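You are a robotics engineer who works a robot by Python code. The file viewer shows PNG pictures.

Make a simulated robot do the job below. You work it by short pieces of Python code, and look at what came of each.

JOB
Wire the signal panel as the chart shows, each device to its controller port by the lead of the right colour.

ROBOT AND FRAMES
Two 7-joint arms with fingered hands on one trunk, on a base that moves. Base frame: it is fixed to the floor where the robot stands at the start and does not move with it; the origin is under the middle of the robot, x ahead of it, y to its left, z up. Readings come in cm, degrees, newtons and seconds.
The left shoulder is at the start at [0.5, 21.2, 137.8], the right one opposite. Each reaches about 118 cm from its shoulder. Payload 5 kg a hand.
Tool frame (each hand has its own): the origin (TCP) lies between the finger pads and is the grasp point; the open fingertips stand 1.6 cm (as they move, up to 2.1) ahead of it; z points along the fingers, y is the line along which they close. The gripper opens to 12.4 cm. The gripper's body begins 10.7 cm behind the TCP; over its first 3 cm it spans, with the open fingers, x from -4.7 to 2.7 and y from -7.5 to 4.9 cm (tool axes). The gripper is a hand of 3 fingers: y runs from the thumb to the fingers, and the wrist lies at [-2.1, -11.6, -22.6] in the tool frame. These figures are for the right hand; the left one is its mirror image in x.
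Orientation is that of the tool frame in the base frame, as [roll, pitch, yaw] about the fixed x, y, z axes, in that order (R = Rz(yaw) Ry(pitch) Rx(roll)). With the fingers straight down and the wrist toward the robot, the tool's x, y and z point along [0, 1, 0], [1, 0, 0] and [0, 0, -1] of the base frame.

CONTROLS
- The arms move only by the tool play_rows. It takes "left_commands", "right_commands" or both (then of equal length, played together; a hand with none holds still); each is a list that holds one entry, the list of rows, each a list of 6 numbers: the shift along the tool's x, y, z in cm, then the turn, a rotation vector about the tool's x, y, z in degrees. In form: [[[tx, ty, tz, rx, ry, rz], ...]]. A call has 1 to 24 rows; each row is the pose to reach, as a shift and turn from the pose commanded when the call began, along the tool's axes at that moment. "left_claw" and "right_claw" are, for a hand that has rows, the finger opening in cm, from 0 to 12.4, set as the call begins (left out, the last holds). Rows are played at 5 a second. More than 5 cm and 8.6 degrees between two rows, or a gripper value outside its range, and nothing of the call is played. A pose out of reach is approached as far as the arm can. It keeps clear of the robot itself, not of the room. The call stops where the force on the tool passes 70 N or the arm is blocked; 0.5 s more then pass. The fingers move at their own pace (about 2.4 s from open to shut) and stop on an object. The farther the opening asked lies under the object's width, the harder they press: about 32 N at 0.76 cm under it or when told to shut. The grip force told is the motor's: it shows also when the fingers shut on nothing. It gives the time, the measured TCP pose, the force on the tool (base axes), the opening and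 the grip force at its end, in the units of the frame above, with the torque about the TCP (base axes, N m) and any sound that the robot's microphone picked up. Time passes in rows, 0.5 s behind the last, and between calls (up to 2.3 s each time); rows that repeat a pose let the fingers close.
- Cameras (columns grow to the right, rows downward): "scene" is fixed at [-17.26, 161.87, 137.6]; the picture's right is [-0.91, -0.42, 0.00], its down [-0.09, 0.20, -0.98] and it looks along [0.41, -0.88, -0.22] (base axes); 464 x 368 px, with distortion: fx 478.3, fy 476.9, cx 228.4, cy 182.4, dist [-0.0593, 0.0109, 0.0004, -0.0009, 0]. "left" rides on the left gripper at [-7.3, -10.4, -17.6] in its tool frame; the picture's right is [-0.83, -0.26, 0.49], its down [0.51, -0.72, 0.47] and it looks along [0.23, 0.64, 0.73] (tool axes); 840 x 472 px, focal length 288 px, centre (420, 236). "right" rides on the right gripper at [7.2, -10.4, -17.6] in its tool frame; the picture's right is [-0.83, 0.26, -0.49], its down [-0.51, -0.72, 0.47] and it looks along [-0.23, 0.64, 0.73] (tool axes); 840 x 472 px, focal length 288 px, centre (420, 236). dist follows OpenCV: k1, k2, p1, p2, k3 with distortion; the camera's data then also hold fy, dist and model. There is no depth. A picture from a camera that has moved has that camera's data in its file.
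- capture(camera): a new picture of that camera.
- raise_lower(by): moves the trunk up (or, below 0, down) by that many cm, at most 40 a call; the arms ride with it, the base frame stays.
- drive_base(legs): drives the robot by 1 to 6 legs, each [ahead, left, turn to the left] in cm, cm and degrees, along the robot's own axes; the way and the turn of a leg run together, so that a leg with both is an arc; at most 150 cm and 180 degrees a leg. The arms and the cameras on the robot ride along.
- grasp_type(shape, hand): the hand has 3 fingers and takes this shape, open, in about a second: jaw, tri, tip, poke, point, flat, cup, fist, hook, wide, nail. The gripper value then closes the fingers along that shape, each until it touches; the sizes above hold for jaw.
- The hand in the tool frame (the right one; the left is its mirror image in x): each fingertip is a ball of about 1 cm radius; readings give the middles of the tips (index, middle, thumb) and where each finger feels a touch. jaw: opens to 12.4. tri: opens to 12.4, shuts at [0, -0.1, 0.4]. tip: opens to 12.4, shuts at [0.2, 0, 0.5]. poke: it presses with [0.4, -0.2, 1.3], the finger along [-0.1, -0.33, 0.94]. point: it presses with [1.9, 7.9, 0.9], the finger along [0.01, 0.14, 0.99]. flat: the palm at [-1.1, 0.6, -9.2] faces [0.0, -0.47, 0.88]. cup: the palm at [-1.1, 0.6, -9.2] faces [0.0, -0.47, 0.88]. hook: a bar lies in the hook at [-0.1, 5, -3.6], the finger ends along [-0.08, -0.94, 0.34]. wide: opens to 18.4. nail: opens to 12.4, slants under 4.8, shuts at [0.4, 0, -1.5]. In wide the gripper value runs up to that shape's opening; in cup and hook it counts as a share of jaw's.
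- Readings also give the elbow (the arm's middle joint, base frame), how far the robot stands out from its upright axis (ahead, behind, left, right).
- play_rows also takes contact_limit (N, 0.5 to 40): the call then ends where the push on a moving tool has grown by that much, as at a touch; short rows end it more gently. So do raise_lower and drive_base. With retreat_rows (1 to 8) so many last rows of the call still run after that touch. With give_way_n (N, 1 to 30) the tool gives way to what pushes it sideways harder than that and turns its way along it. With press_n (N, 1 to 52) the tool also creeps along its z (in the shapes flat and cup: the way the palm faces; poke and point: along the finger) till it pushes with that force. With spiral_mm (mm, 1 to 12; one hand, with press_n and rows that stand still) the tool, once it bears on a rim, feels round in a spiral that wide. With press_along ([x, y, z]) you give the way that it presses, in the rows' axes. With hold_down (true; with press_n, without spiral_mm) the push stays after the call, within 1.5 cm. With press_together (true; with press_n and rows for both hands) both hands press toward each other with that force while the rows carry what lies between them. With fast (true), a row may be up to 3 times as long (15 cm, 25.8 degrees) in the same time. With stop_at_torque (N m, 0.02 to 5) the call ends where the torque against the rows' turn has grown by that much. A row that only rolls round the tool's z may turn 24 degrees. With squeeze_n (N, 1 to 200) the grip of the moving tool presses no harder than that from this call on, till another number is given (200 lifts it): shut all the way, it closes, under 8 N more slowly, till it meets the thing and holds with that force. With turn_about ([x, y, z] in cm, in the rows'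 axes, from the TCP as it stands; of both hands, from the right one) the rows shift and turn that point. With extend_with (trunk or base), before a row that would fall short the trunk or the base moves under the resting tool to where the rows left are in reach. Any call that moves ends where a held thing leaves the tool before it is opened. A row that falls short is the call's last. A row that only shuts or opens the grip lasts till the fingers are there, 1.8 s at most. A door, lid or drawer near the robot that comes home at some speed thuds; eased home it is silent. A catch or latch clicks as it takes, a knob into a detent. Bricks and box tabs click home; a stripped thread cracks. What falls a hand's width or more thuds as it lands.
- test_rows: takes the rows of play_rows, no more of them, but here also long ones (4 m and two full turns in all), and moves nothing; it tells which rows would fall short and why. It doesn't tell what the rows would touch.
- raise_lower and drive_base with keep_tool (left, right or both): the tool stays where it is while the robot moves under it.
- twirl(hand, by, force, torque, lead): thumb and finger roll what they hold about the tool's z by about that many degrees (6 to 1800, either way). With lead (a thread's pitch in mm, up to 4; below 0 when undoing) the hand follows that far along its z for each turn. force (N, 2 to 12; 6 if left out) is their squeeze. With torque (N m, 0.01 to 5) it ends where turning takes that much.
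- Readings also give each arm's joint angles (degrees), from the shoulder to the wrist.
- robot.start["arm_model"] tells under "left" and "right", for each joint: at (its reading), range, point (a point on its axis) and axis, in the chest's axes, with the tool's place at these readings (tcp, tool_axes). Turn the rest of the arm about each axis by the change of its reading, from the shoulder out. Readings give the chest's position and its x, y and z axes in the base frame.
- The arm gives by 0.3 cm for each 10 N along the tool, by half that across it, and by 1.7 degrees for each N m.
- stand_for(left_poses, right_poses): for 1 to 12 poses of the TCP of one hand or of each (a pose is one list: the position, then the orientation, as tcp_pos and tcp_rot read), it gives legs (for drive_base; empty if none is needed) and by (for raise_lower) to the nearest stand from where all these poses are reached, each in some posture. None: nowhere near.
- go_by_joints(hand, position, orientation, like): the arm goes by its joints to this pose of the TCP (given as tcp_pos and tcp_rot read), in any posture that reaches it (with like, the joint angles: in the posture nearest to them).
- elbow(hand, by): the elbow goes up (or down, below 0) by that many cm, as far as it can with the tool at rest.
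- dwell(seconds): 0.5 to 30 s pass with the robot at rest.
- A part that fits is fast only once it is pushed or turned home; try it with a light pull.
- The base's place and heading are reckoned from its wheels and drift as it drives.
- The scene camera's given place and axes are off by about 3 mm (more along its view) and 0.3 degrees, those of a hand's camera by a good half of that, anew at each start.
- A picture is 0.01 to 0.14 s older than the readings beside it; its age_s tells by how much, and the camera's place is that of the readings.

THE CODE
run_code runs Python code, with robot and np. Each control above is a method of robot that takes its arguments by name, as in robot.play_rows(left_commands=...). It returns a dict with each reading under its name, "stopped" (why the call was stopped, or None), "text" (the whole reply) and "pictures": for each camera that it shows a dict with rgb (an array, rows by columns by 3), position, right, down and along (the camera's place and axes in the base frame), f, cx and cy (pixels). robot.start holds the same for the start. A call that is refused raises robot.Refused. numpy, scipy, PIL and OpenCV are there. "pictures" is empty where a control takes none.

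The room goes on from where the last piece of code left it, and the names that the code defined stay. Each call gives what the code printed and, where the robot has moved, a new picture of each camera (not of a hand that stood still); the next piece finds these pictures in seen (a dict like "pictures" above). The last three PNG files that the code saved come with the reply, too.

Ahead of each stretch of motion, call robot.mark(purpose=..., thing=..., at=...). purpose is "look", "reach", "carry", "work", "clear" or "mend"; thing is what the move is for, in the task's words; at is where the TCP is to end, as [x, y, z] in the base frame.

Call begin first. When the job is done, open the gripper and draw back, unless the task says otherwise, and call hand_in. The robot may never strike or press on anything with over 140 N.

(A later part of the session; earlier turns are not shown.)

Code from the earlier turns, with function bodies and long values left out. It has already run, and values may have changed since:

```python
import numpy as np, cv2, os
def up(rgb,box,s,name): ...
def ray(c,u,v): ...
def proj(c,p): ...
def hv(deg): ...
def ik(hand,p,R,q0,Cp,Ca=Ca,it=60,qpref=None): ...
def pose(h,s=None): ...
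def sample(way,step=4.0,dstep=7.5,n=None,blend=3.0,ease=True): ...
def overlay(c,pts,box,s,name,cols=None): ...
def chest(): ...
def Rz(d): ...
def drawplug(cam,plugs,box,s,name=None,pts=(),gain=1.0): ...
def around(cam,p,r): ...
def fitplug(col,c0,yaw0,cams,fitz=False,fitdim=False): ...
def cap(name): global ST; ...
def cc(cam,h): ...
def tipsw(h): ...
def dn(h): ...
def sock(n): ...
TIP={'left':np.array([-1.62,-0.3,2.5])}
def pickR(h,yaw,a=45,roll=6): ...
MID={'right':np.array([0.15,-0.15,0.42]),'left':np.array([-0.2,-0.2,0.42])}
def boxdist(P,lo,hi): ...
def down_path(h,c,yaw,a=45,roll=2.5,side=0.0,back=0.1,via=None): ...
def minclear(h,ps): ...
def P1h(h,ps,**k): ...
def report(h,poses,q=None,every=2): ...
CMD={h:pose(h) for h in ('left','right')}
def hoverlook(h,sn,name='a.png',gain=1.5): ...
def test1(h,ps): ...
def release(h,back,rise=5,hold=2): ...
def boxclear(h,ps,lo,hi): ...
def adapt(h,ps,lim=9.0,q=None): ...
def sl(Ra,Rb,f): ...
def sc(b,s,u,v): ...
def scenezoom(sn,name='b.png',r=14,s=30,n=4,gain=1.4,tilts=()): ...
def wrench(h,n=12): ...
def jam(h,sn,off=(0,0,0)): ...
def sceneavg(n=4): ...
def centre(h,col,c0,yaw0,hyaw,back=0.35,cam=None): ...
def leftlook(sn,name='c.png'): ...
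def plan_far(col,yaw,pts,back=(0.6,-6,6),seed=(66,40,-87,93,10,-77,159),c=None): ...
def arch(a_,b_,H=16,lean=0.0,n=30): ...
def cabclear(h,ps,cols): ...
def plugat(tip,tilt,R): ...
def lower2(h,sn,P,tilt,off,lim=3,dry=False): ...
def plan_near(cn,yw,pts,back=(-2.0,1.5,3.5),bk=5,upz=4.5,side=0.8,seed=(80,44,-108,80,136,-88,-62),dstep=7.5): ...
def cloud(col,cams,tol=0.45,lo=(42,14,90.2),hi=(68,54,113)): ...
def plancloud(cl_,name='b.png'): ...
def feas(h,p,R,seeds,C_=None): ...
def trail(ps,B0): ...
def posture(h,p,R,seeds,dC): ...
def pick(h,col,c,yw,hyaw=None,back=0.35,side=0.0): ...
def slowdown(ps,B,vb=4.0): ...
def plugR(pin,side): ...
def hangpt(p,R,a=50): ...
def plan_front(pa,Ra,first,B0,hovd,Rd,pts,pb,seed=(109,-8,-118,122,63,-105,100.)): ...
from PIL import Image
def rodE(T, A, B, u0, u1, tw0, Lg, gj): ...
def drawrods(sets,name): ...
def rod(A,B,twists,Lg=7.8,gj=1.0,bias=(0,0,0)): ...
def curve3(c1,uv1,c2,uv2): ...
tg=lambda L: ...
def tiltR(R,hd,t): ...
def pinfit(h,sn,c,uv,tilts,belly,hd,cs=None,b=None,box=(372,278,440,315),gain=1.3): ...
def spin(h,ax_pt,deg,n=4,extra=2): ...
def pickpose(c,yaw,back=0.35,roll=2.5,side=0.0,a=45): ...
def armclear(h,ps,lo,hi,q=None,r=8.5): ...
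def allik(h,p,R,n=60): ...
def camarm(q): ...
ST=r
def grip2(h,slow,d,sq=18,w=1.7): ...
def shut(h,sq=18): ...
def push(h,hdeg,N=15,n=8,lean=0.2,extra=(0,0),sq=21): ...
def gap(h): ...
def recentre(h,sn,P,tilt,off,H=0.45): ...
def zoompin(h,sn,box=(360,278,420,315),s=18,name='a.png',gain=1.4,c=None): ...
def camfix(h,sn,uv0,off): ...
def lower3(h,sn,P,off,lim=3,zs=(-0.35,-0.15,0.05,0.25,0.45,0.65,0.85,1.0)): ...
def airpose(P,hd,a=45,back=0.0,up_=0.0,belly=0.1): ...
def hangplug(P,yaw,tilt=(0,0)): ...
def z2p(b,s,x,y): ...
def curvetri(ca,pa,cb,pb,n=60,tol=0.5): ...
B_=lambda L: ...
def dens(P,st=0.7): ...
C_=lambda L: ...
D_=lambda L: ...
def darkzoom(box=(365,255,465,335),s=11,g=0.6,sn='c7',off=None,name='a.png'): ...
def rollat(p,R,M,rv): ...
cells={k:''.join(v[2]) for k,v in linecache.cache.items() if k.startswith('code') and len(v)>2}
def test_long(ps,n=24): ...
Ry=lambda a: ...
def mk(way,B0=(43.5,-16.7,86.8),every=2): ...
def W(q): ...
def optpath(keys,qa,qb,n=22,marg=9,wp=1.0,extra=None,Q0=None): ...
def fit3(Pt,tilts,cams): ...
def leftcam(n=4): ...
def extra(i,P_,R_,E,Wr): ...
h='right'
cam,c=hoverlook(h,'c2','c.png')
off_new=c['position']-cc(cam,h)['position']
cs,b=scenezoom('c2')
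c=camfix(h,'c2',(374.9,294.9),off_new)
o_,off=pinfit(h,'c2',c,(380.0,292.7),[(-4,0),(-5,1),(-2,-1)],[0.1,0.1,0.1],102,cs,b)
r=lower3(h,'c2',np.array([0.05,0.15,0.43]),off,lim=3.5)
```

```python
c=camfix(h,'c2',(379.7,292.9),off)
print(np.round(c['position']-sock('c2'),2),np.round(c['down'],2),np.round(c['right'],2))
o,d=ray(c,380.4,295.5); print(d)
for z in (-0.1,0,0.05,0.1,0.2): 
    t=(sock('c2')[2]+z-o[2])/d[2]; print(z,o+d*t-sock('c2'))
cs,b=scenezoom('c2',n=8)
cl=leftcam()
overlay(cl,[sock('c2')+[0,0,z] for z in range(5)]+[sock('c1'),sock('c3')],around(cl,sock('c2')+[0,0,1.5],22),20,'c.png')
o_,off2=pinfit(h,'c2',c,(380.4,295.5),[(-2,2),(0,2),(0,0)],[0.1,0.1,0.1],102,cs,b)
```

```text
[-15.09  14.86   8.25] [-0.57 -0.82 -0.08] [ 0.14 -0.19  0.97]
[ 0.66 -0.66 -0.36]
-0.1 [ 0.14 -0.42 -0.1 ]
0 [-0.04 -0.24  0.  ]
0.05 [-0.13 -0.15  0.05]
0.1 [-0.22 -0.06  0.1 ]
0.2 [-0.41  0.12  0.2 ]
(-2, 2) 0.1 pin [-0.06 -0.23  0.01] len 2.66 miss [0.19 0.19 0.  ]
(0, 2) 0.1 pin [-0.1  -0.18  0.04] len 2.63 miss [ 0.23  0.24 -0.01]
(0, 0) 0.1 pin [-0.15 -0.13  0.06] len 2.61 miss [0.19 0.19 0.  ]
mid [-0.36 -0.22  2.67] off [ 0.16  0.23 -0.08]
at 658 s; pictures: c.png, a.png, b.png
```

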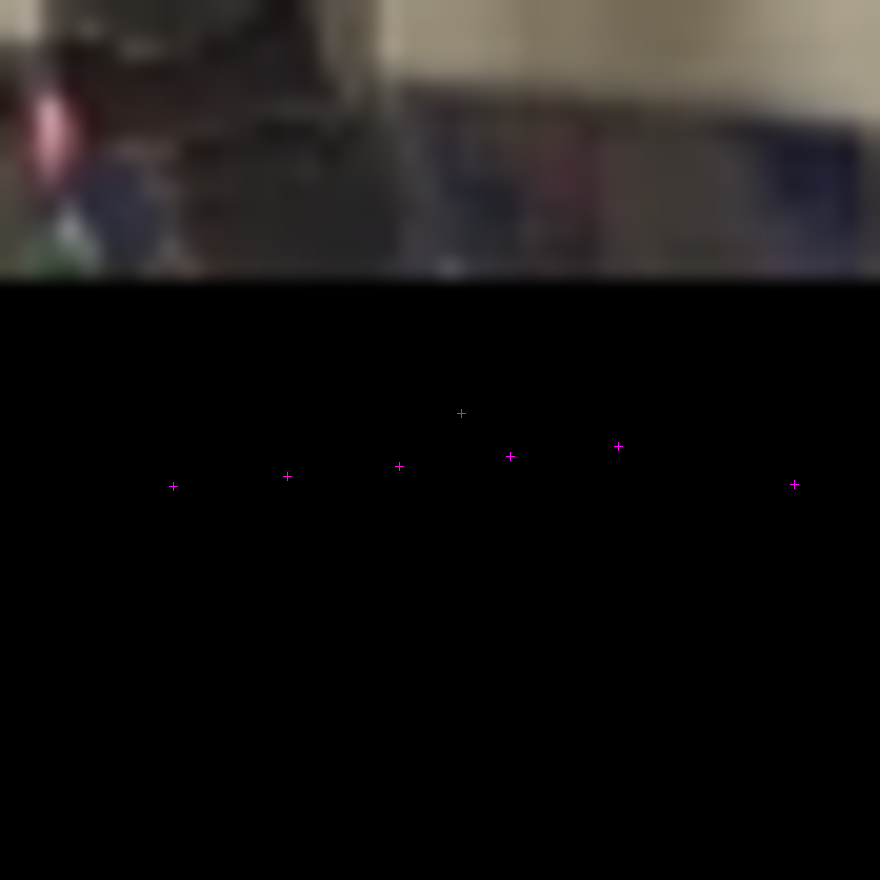

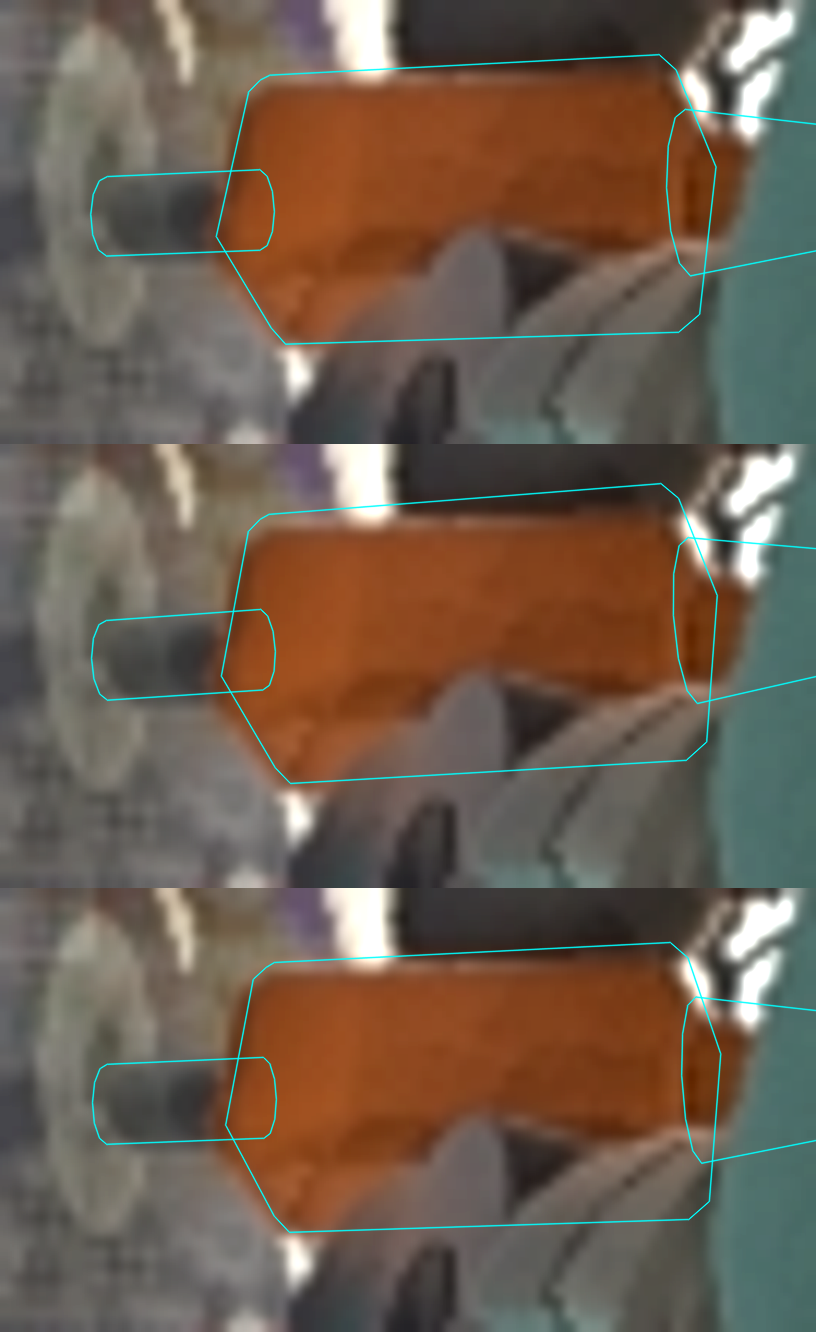

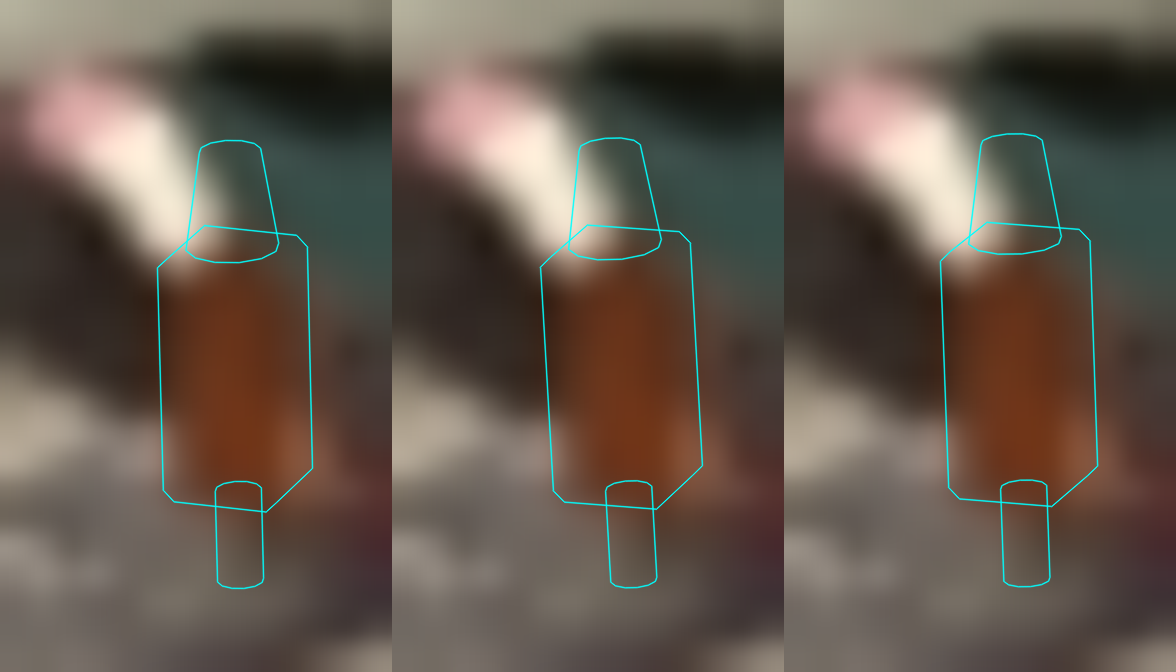

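```python
off=off2
p,R=pose(h); pc,Rc=CMD[h]
P=np.array([-0.22,-0.06,0.1]); TIP[h]=R.T@(sock('c2')+P-off-p)
ps=[(pc+np.array([0.08,0.02,0.25]),Rc),(pc+np.array([0.22,0.06,0.25]),Rc)]+[(pc+np.array([0.22,0.06,-z]),Rc) for z in (-0.1,0.05,0.2,0.35,0.5,0.7,0.9)]
r=P1h(h,ps,contact_limit=3.5); CMD[h]=(pose(h)[0],Rc)
print('depth',-(pose(h)[0]+pose(h)[1]@TIP[h]+off-sock('c2')))
jam(h,'c2',off)
c0=cc(cap(h)[0],h); c=dict(c0); c['position']=c0['position']+off
zoompin(h,'c2',c=c)
```

```text
right err [-0.01  0.11  0.93] 0.36
t 660.9 stopped: stopped in row 9 (right hand): the force on the tool changed by as much as was asked; the commanded pose now lies on the row's line, as far along as the tool got
right p [59.93, 46.47, 93.15] rot [165.7, 45.2, 91.5] F [0.6, 0.0, 0.4] w 0.86 g 19.8 q [30.0, -0.8, -50.3, 96.3, -44.4, -93.2, 15.5] elb [17.25, 23.71, 94.84]
  | right_touch: [[0.2, 0.66, 0.48], -, [0.08, -0.75, 0.3]]
  | right joints allow a turn about the tool's z of: [80.0, -210.0]
  | stops so far: 1
  | stopped in row 9 (right hand): the force on the tool changed by as much as was asked; the commanded pose now lies on the row's line, as far along as the tool got
depth [ 0.01 -0.11 -0.13]
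F [0.6 0.  0.4] T [ 2.  1. -1.] top pressed toward (N cm): [-3.   2.1]
at 661 s; pictures: scene, a.png
```

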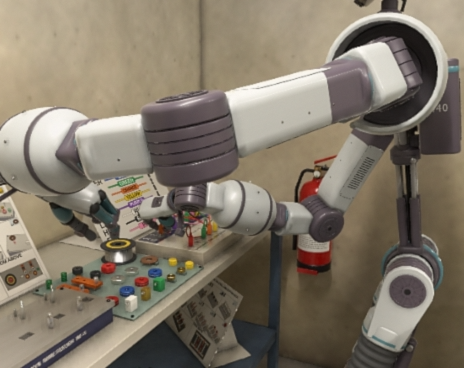

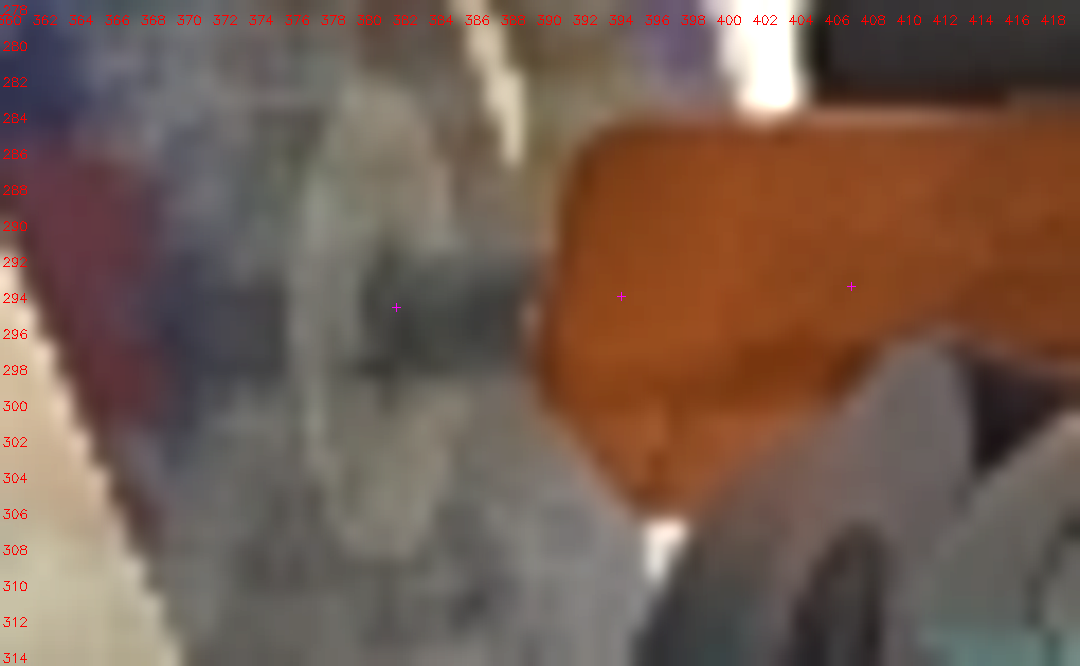

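```python
print(ST['right_fingertips'])
p,R=CMD[h]
r=P1h(h,[(p,R)]*6,press_n=6,press_along=dn(h))
print(ST['right_fingertips'])
print('depth',-(pose(h)[0]+pose(h)[1]@TIP[h]+off-sock('c2')))
jam(h,'c2',off)
c0=cc(cap(h)[0],h); c=dict(c0); c['position']=c0['position']+off
zoompin(h,'c2',c=c)
```

```text
[[0.28, 1.22, 0.48], [-1.36, -0.2, -7.12], [0.01, -1.47, 0.3]]
right err [ 0.05 -0.04 -0.36] 0.32
t 662.5 stopped: None
right p [59.98, 46.43, 92.79] rot [165.7, 45.3, 91.5] F [-1.2, -1.0, 5.5] w 0.85 g 19.9 q [29.9, -0.9, -50.3, 95.8, -44.5, -92.9, 15.8] elb [17.25, 23.71, 94.84]
  | left_mean force: [-0.19, 0.03, -0.02]
  | right_mean force: [-0.37, -0.37, 2.9]
  | right_touch: [[0.24, 0.62, 0.52], -, [0.01, -0.8, 0.27]]
  | right joints allow a turn about the tool's z of: [80.0, -200.0]
  | stops so far: 1
[[0.28, 1.22, 0.48], [-1.36, -0.2, -7.12], [-0.1, -1.5, 0.23]]
depth [-0.04 -0.06  0.23]
F [-1.2 -1.   5.5] T [-2.  3. -1.] top pressed toward (N cm): [0.2 1.6]
at 663 s; pictures: scene, right, a.png
```

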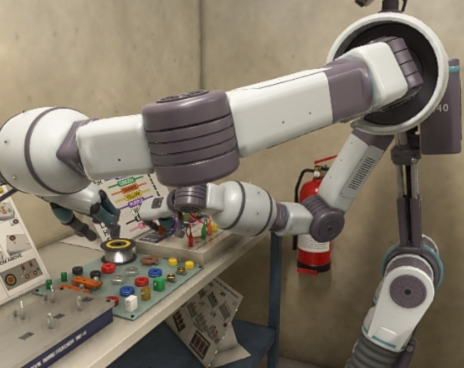

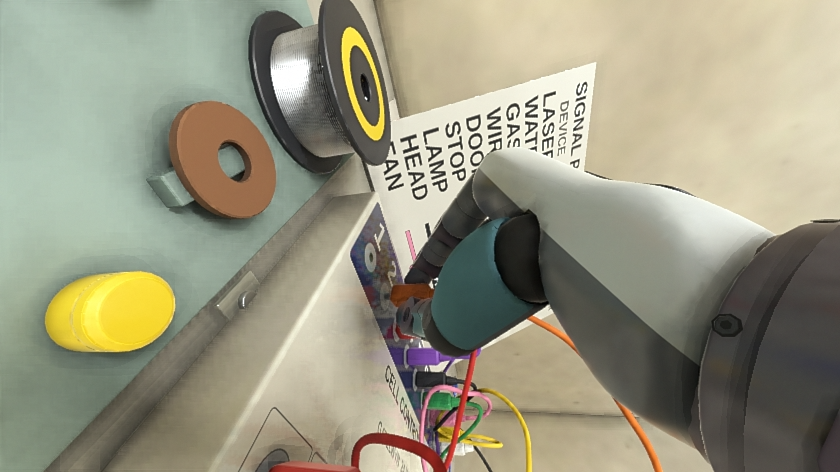

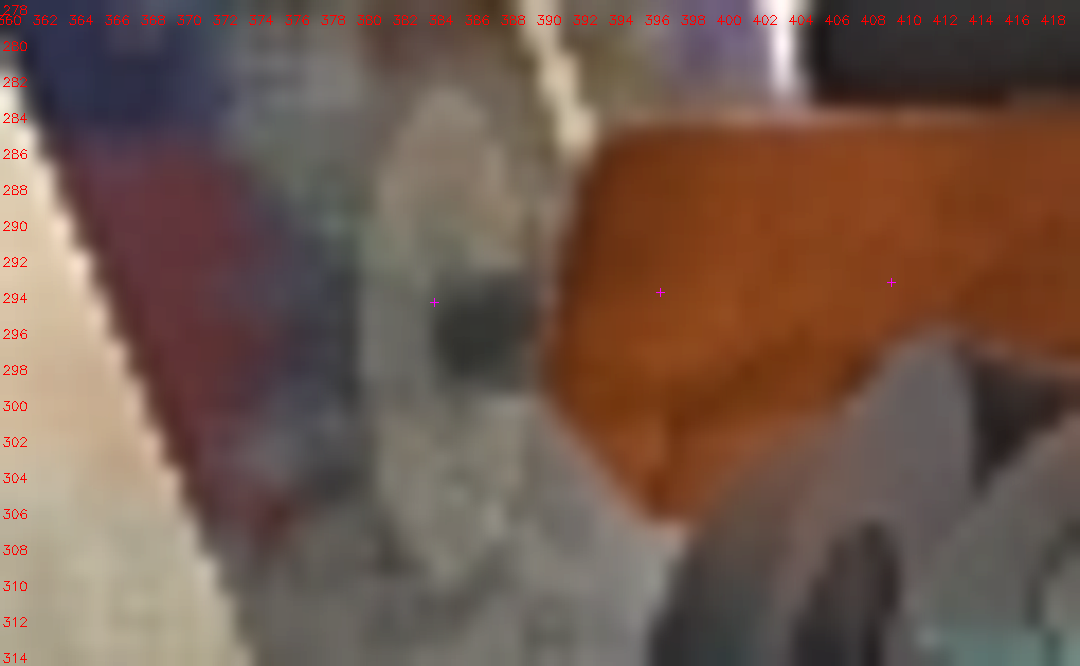

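```python
CMD[h]=(pose(h)[0]-0.02*np.array(ST[h+'_wrist_force']),CMD[h][1])
r=push(h,102,N=19,lean=0.05,n=10,extra=(-0.08,0),sq=22)
print('depth',-(pose(h)[0]+pose(h)[1]@TIP[h]+off-sock('c2')))
jam(h,'c2',off)
c0=cc(cap(h)[0],h); c=dict(c0); c['position']=c0['position']+off
zoompin(h,'c2',c=c,box=(372,278,440,315),s=16)
```

```text
right err [ 0.05 -0.04 -0.84] 0.5
t 665.0 stopped: None
right p [59.98, 46.36, 91.84] rot [165.0, 45.2, 91.0] F [2.4, -1.4, 16.2] w 0.92 g 22.5 q [29.4, -0.8, -50.5, 94.9, -45.1, -91.8, 17.0] elb [16.97, 23.82, 94.68]
  | left_mean force: [-0.04, 0.0, 0.16]
  | right_mean force: [2.2, -1.43, 14.75]
  | right_touch: [[0.16, 0.73, 0.49], -, [-0.19, -0.64, 0.22]]
  | right joints allow a turn about the tool's z of: [80.0, -200.0]
  | heard: snap
  | stops so far: 1
SNAP [[0.26, 1.32, 0.51], [-1.36, -0.2, -7.12], [-0.43, -1.26, 0.24]]
depth [-0.07 -0.    1.18]
F [ 2.4 -1.4 16.2] T [  4. -12.  -3.] top pressed toward (N cm): [6.4 7.7]
at 665 s; pictures: scene, right, a.png
```

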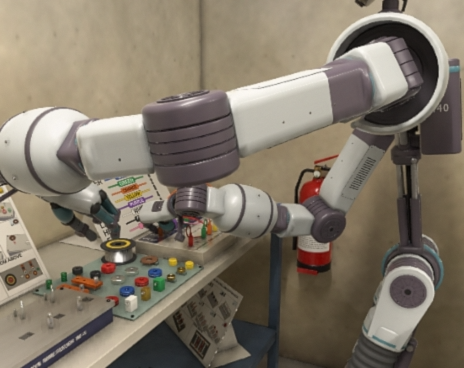

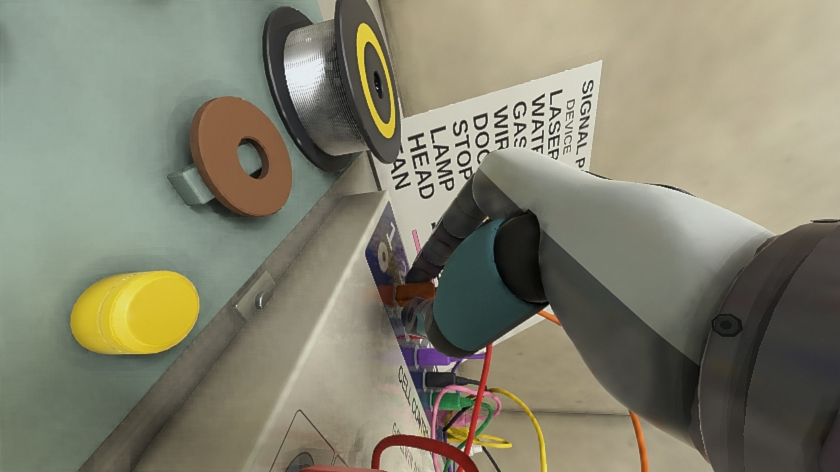

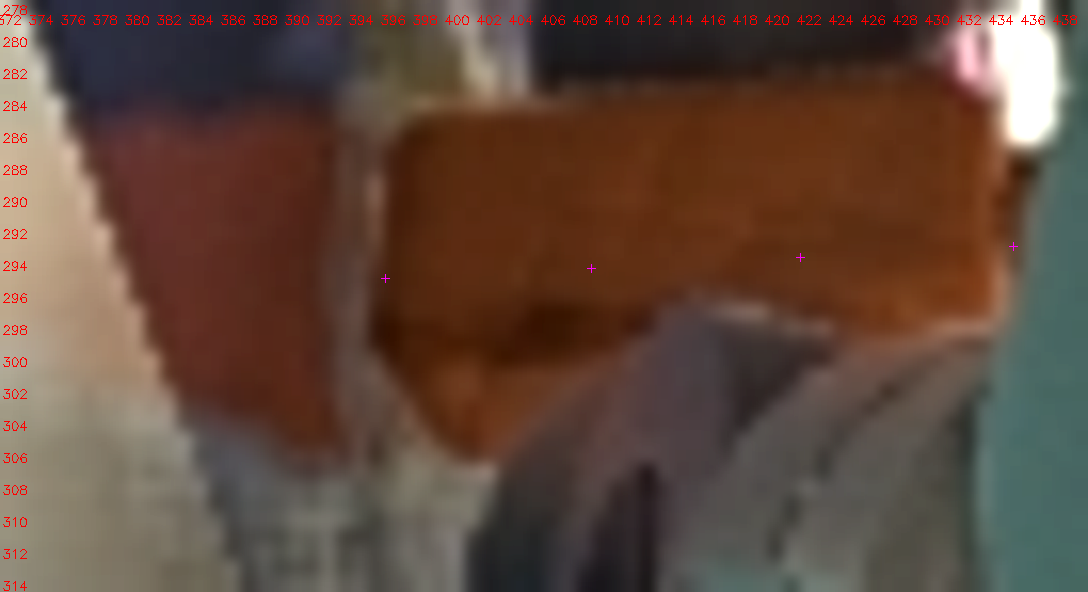

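```python
import linecache
try:
    print(type(cells), len(cells))
except Exception as e: print(e)
keys=[k for k in linecache.cache.keys() if not k.startswith('/')]
print(len(keys), keys[-5:])
```

```text
<class 'dict'> 359
406 ['code401', 'code402', 'code403', 'code404', 'code405']
at 665 s; pictures: none, as the robot has not moved
```

```python
p,R=pose(h)
p1=p+np.array([-1.2,3.2,10.0])
robot.mark(purpose='clear',thing='orange lead plug in port 2',at=[float(x) for x in p1])
hold,_=release(h,102,hold=2); p,R=pose(h)
psa=hold+[(p+[0,0.05,0.4],R)]+sample([(p+[0,0.05,0.4],R),(p+[-0.3,1.6,2.5],R),(p1,R)],step=2.0,ease=False,blend=1.0)
print(len(psa),test1(h,psa),minclear(h,psa))
r=P1h(h,psa,rc=2.2)
c_=cc(cap(h)[0],h)
cs=sceneavg(4); Image.fromarray(np.clip(overlay(cs,[sock('c2'),sock('c1'),sock('d2'),sock('d4')],(140,150,270,265),8,None)*1.4,0,255).astype(np.uint8)).save('b.png')
cl=leftcam(); up(cl['rgb'],(280,340,440,472),6,'c.png')
```

```text
9 every row is in reach {'chart': (10.5, 11, 0), 'wall': (26.9, 11, 0), 'panel': (-0.1, 0, 0), 'table': (3.8, 0, 0)}
right err [ 0.11 -0.08 -0.01] 0.5
t 667.4 stopped: None
right p [58.89, 49.48, 101.83] rot [165.7, 45.2, 91.6] F [0.3, 0.3, -0.7] w 2.01 g 0.1 q [39.5, -1.2, -56.4, 100.4, -38.2, -105.5, 14.2] elb [24.03, 24.71, 98.91]
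  | right joints allow a turn about the tool's z of: [80.0, -200.0]
  | stops so far: 1
at 667 s; pictures: scene, right, b.png, c.png
```

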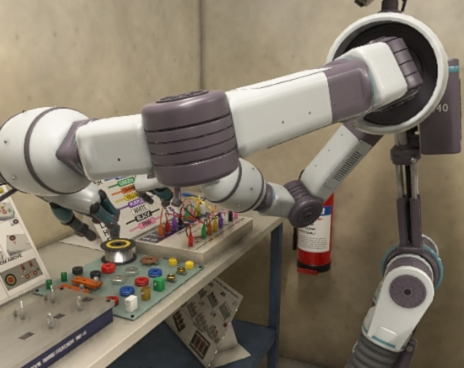

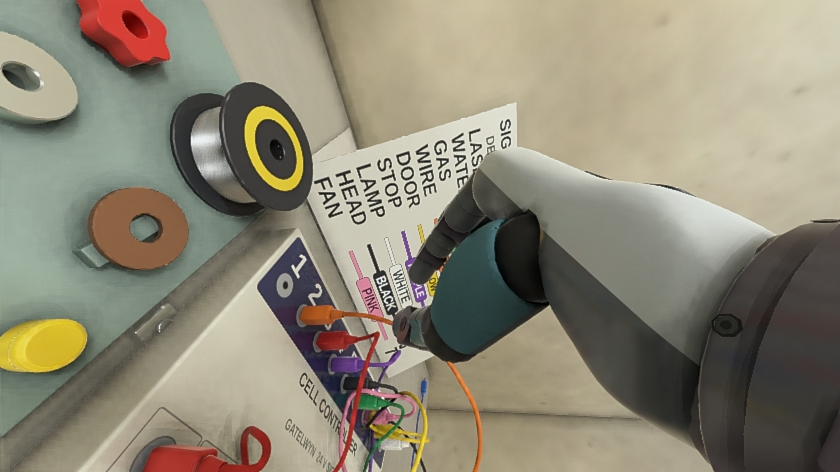

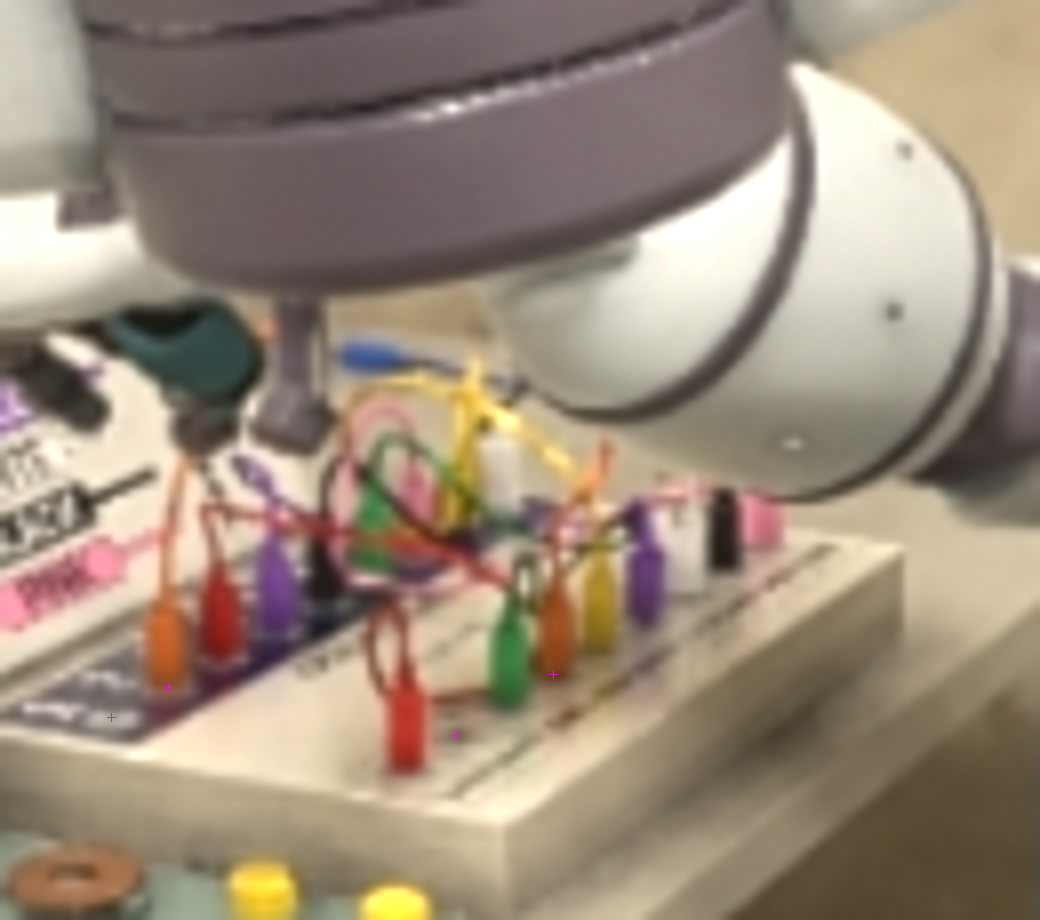

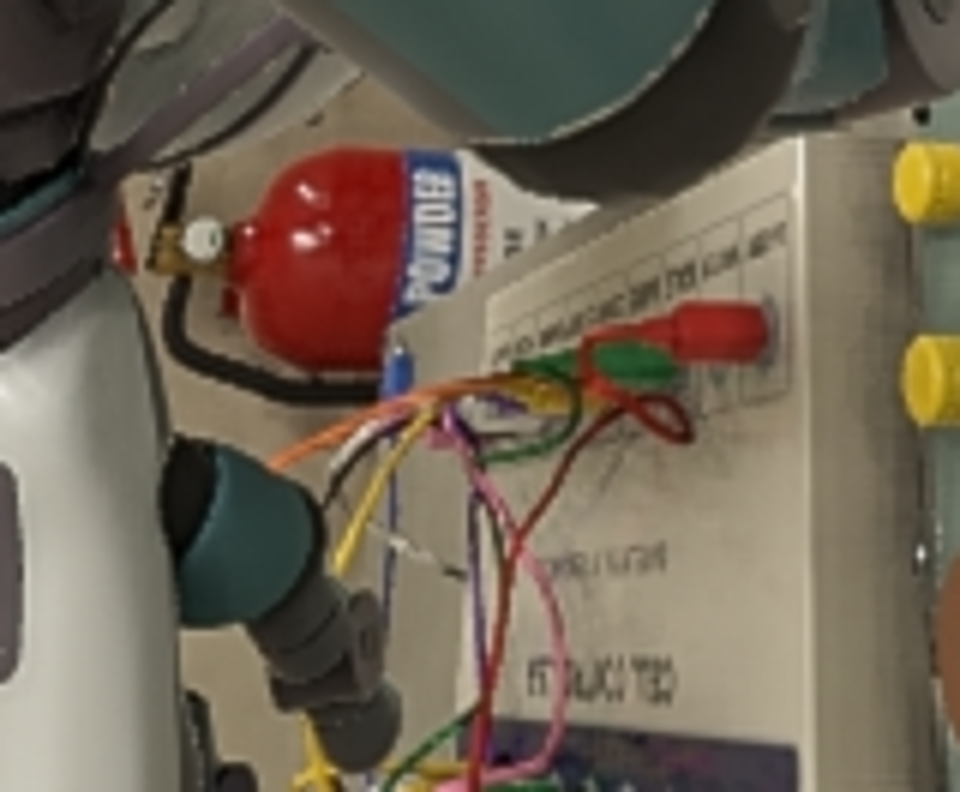

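```python
cs=sceneavg(6)
cb=np.array([85.6,-12.3,86.85])
mods=[(cb,Rz(0)),(np.array([42.6,-13.7,86.75]),Rz(185))]
drawplug(cs,mods,(175,185,215,203),26,'a.png',gain=1.4)
Rp=pickR(h,0,45,2.0); gf=np.array([cb[0],cb[1],87.3])-0.35*hv(0)-Rp@MID[h]
pre=gf+np.array([-4,0,4.0])
C,A=chest(); qn=np.array(ST[h+'_joint angles'],float)
for s in allik(h,pre,Rp)[:12] if False else []: print(s)
```

```text
at 667 s; pictures: a.png
```

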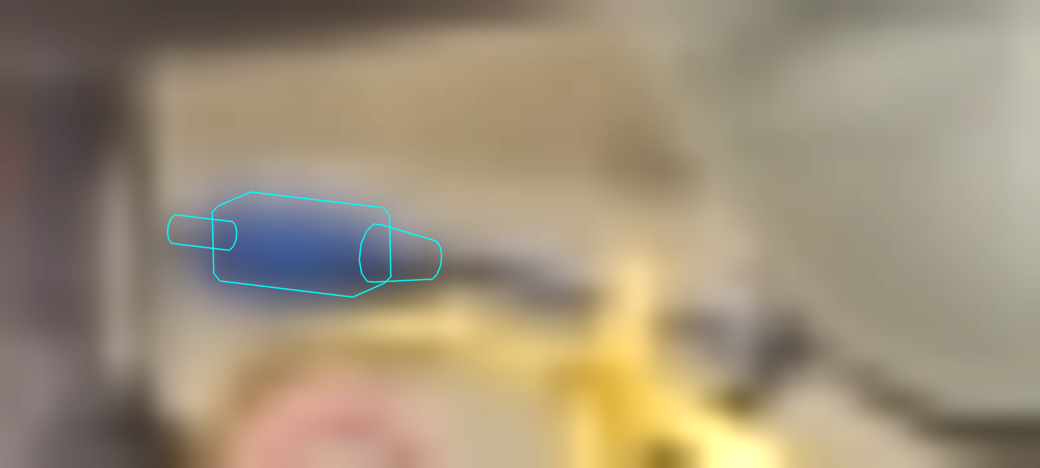

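```python
Rf=pickR(h,0,45,2.5); gf=np.array([cb[0],cb[1],87.3])-Rf@MID[h]; pre=gf-6.0*hv(0)+0.8*hv(90)+[0,0,3.5]
qf,ok=ik(h,pre,Rf,np.array([66,40,-87,93,10,-77,159.]),C,A); print(ok,qf)
p,R=CMD[h]
def extra(i,P_,R_,E,Wr):
    S_=np.array([E*(1-f)+Wr*f for f in np.linspace(0,1,11)]); rr=np.interp(np.linspace(0,1,11),[0,0.25,0.5,0.75,1],[8.5,6,8.5,8.5,5.5])
    d=(boxdist(S_,(47,35,90),(61,47,107))-rr).min()
    return np.r_[max(0,2.0-d)*(1.0 if i>1 else 0.0)]
keys=[p,(58,51,110),(57,45,117),(59,26,117),(64,6,113),(71,-6,103),pre]
Q,T=optpath(keys,qn,qf,n=22,marg=12,wp=0.8,extra=extra)
way=[W(q)[:2] for q in Q]; way[0]=(p,R); way[-1]=(pre,Rf)
ps=adapt(h,sample(way,step=4.0,dstep=8.0,blend=1.5),11); tr=report(h,ps,every=2)
print(len(ps),test_long(ps))
print(boxclear(h,ps,(47,35,90),(61,47,107)))
print(armclear(h,ps,(47,35,90),(61,47,107)))
print(armclear(h,ps,(46.5,19,90),(62,51,102)))
```

```text
True [ 66.17  53.15 -83.2   78.06  16.59 -63.54 158.39]
0 ok [ 59.  50. 103.] [  39.   -1.  -57.  103.  -39. -104.   16.] dq 3 E [24. 24. 99.] W [ 41.  60. 118.]
2 ok [ 58.  50. 110.] [ 38.   2. -56. 114. -40. -98.  21.] dq 5 E [23. 21. 98.] W [ 37.  56. 122.]
4 ok [ 57.  45. 116.] [ 37.   8. -52. 124. -41. -93.  28.] dq 5 E [22. 17. 98.] W [ 34.  50. 125.]
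6 ok [ 58.  38. 117.] [ 33.  14. -46. 130. -41. -90.  33.] dq 3 E [20. 11. 97.] W [ 34.  43. 125.]
8 ok [ 59.  30. 117.] [ 30.  20. -39. 132. -39. -88.  39.] dq 4 E [17.  6. 97.] W [ 35.  36. 124.]
10 ok [ 60.  22. 116.] [ 27.  24. -31. 131. -37. -85.  46.] dq 4 E [14.  3. 97.] W [ 37.  30. 123.]
12 ok [ 62.  14. 115.] [ 24.  27. -23. 129. -34. -83.  53.] dq 4 E [12.  0. 97.] W [ 40.  24. 122.]
14 ok [ 64.   7. 113.] [ 22.  27. -15. 124. -31. -80.  60.] dq 4 E [11. -1. 97.] W [ 43.  18. 121.]
16 ok [ 67.   1. 109.] [ 21.  26.  -9. 116. -28. -77.  68.] dq 4 E [11.  0. 97.] W [ 47.  13. 119.]
18 ok [ 70.  -5. 104.] [ 23.  23.  -3. 106. -25. -73.  77.] dq 5 E [12.  2. 96.] W [ 51.   8. 116.]
20 ok [74. -8. 98.] [ 26.  18.   2.  95. -23. -68.  86.] dq 6 E [15.  5. 96.] W [ 56.   3. 112.]
22 ok [ 78. -11.  92.] [ 31.  15.   7.  82. -22. -62.  97.] dq 7 E [18.  8. 97.] W [ 61.   0. 107.]
23 ok [ 79. -12.  91.] [ 32.  14.   8.  78. -22. -61.  99.] dq 3 E [19.  9. 98.] W [ 62.  -1. 106.]
{'chart': (17.1, 6, 0), 'wall': (12.1, 6, 23), 'panel': (11.2, 0, 0), 'table': (3.4, 6, 23)}
24 every row is in reach
right fingertips at the last pose, as now bent (base frame): [[79.8, -13.9, 90.6], [74.4, -11.5, 94.1], [79.6, -9.6, 90.7]]
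[0.8, 1.2, 1.3, 3.2, 5.6, 6.7, 6.8, 6.9, 8.3, 10.3, 11.4, 11.1, 11.6, 13.0, 14.8, 16.6, 18.6, 20.9, 23.1, 24.9, 26.4, 27.9, 29.4, 30.2]
[4.3, 6.0, 7.9, 9.6, 10.6, 11.2, 11.3, 11.7, 12.1, 12.5, 13.0, 13.4, 14.1, 15.2, 16.4, 17.6, 18.8, 19.9, 21.1, 22.1, 22.7, 23.2, 23.3, 23.3]
[6.4, 8.3, 10.0, 11.3, 12.2, 12.7, 13.1, 13.2, 13.3, 13.1, 12.6, 12.0, 11.4, 10.9, 10.2, 9.4, 8.6, 8.2, 8.1, 7.8, 7.6, 7.7, 7.5, 7.6]
at 667 s; pictures: scene
```

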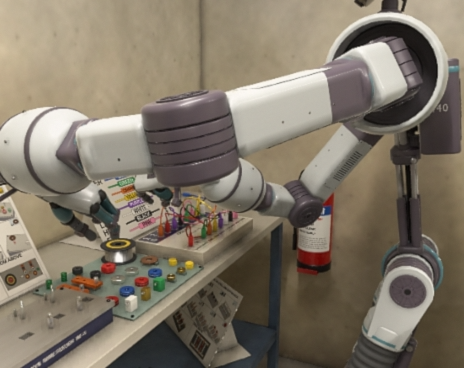

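```python
robot.mark(purpose='reach',thing='far plug of the blue lead',at=[float(x) for x in gf])
r=P1h(h,ps,rc=2.6)
cr=cc(cap(h)[0],h)
cb2,yb,_=fitplug('blue',cb,0,[cr]); print(cb2,yb)
drawplug(cr,[(cb2,Rz(yb))],around(cr,cb2,50),9,'a.png',gain=1.3,pts=tipsw(h))
cs=sceneavg(4); Image.fromarray(np.clip(overlay(cs,[sock('c2'),sock('c1'),sock('d2'),sock('d4')],(140,150,270,265),8,None)*1.4,0,255).astype(np.uint8)).save('b.png')
cl=leftcam(); up(cl['rgb'],(280,340,440,472),6,'c.png')
```

```text
right err [ 0.08 -0.15  0.06] 0.82
t 673.3 stopped: None
right p [79.28, -11.81, 91.04] rot [-177.0, -44.3, -1.8] F [0.4, -0.1, -0.3] w 2.44 g 0.1 q [32.1, 14.0, 8.3, 77.7, -22.2, -61.1, 98.6] elb [19.78, 8.73, 98.1]
  | right joints allow a turn about the tool's z of: [160.0, -360.0]
  | stops so far: 1
[ 85.47 -12.27  86.85] 3.299792864139423
at 673 s; pictures: scene, right, a.png, b.png, c.png
```

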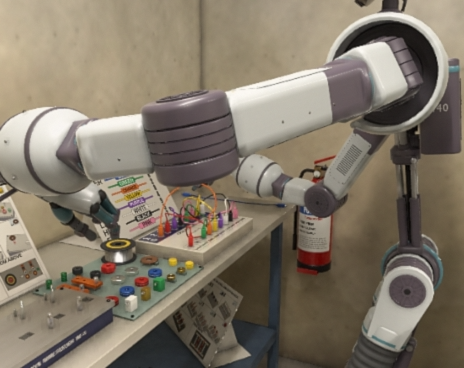

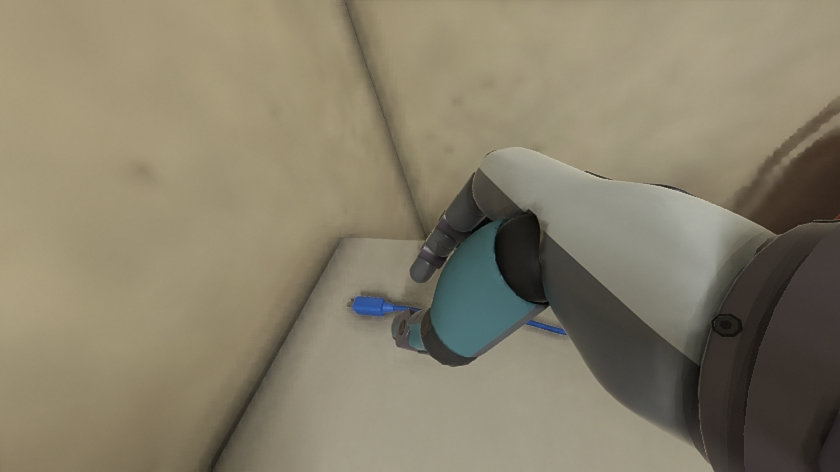

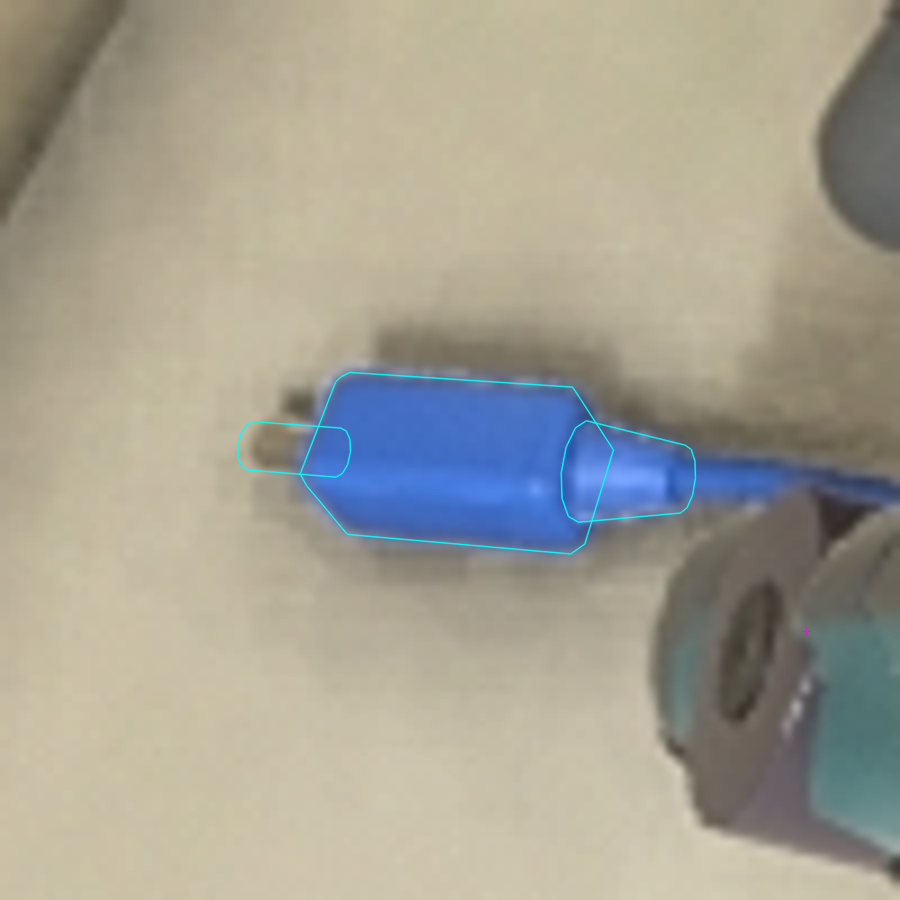

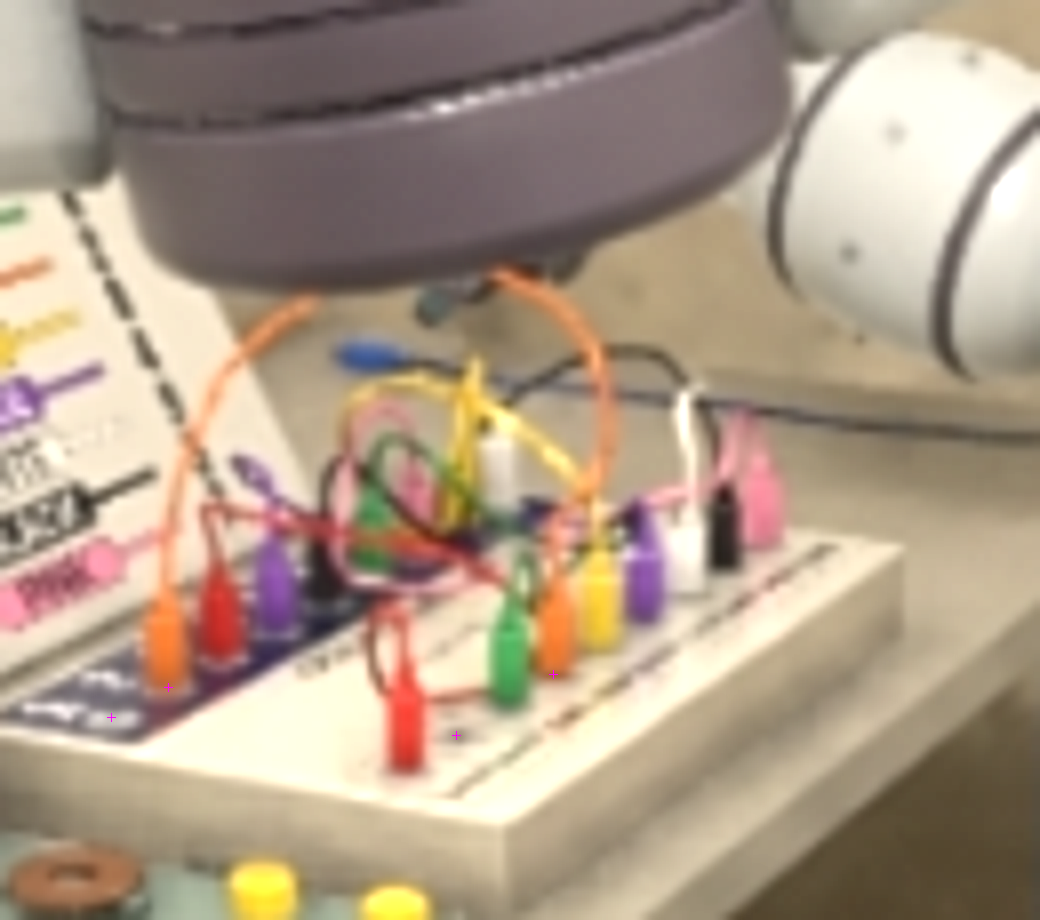

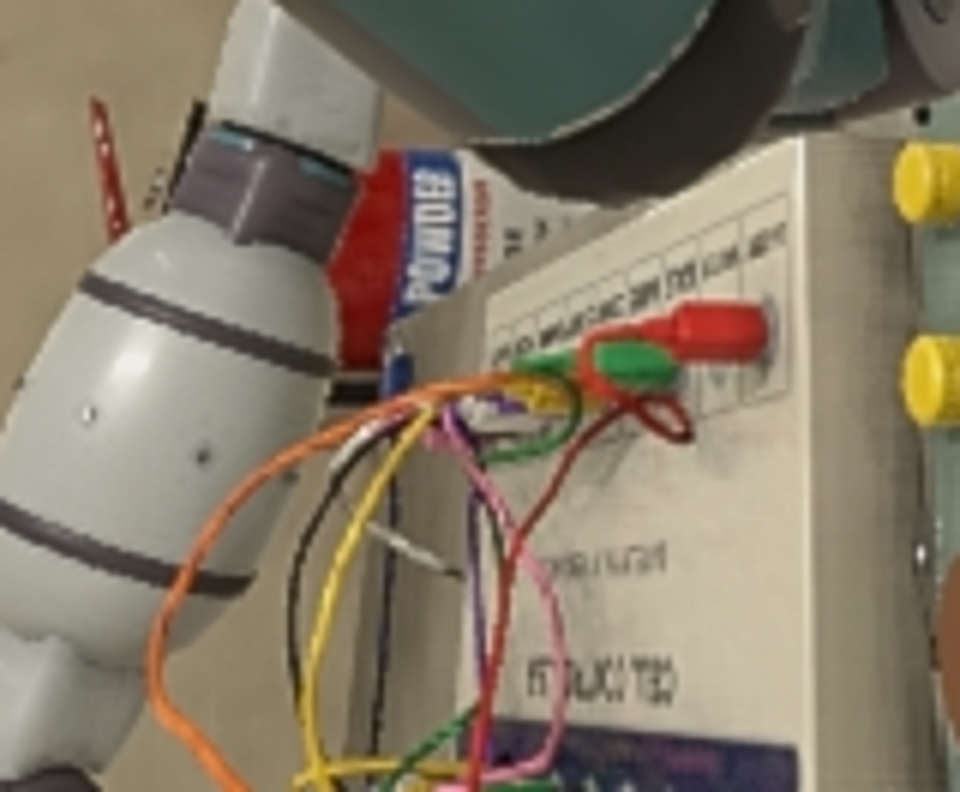

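```python
cb=cb2
fast,slow=down_path(h,cb,yb,back=0.15,roll=2.0,side=-0.15); print(len(fast),test1(h,fast+slow),minclear(h,fast+slow))
r=P1h(h,fast,rc=2.2)
c_=cc(cap(h)[0],h); drawplug(c_,[(cb,Rz(yb))],(365,255,465,345),10,'a.png',pts=tipsw(h),gain=1.3); print(np.array(tipsw(h))-cb)
```

```text
4 every row is in reach {'chart': (15.4, 22, 8), 'wall': (6.2, 6, 3), 'panel': (17.9, 22, 8), 'table': (-0.5, 6, 9)}
right err [ 0.04 -0.26  0.01] 0.6
t 674.8 stopped: None
right p [84.97, -12.87, 88.4] rot [-177.7, -44.5, 1.7] F [0.4, -0.5, 0.1] w 2.03 g 0.1 q [39.1, 14.6, 7.0, 62.7, -22.8, -51.6, 99.1] elb [24.05, 7.93, 101.51]
  | right joints allow a turn about the tool's z of: [100.0, -150.0]
  | stops so far: 1
[[ 0.06 -2.56  1.31]
 [-5.39 -0.43  4.75]
 [-0.32  1.64  1.38]]
at 675 s; pictures: scene, right, a.png
```

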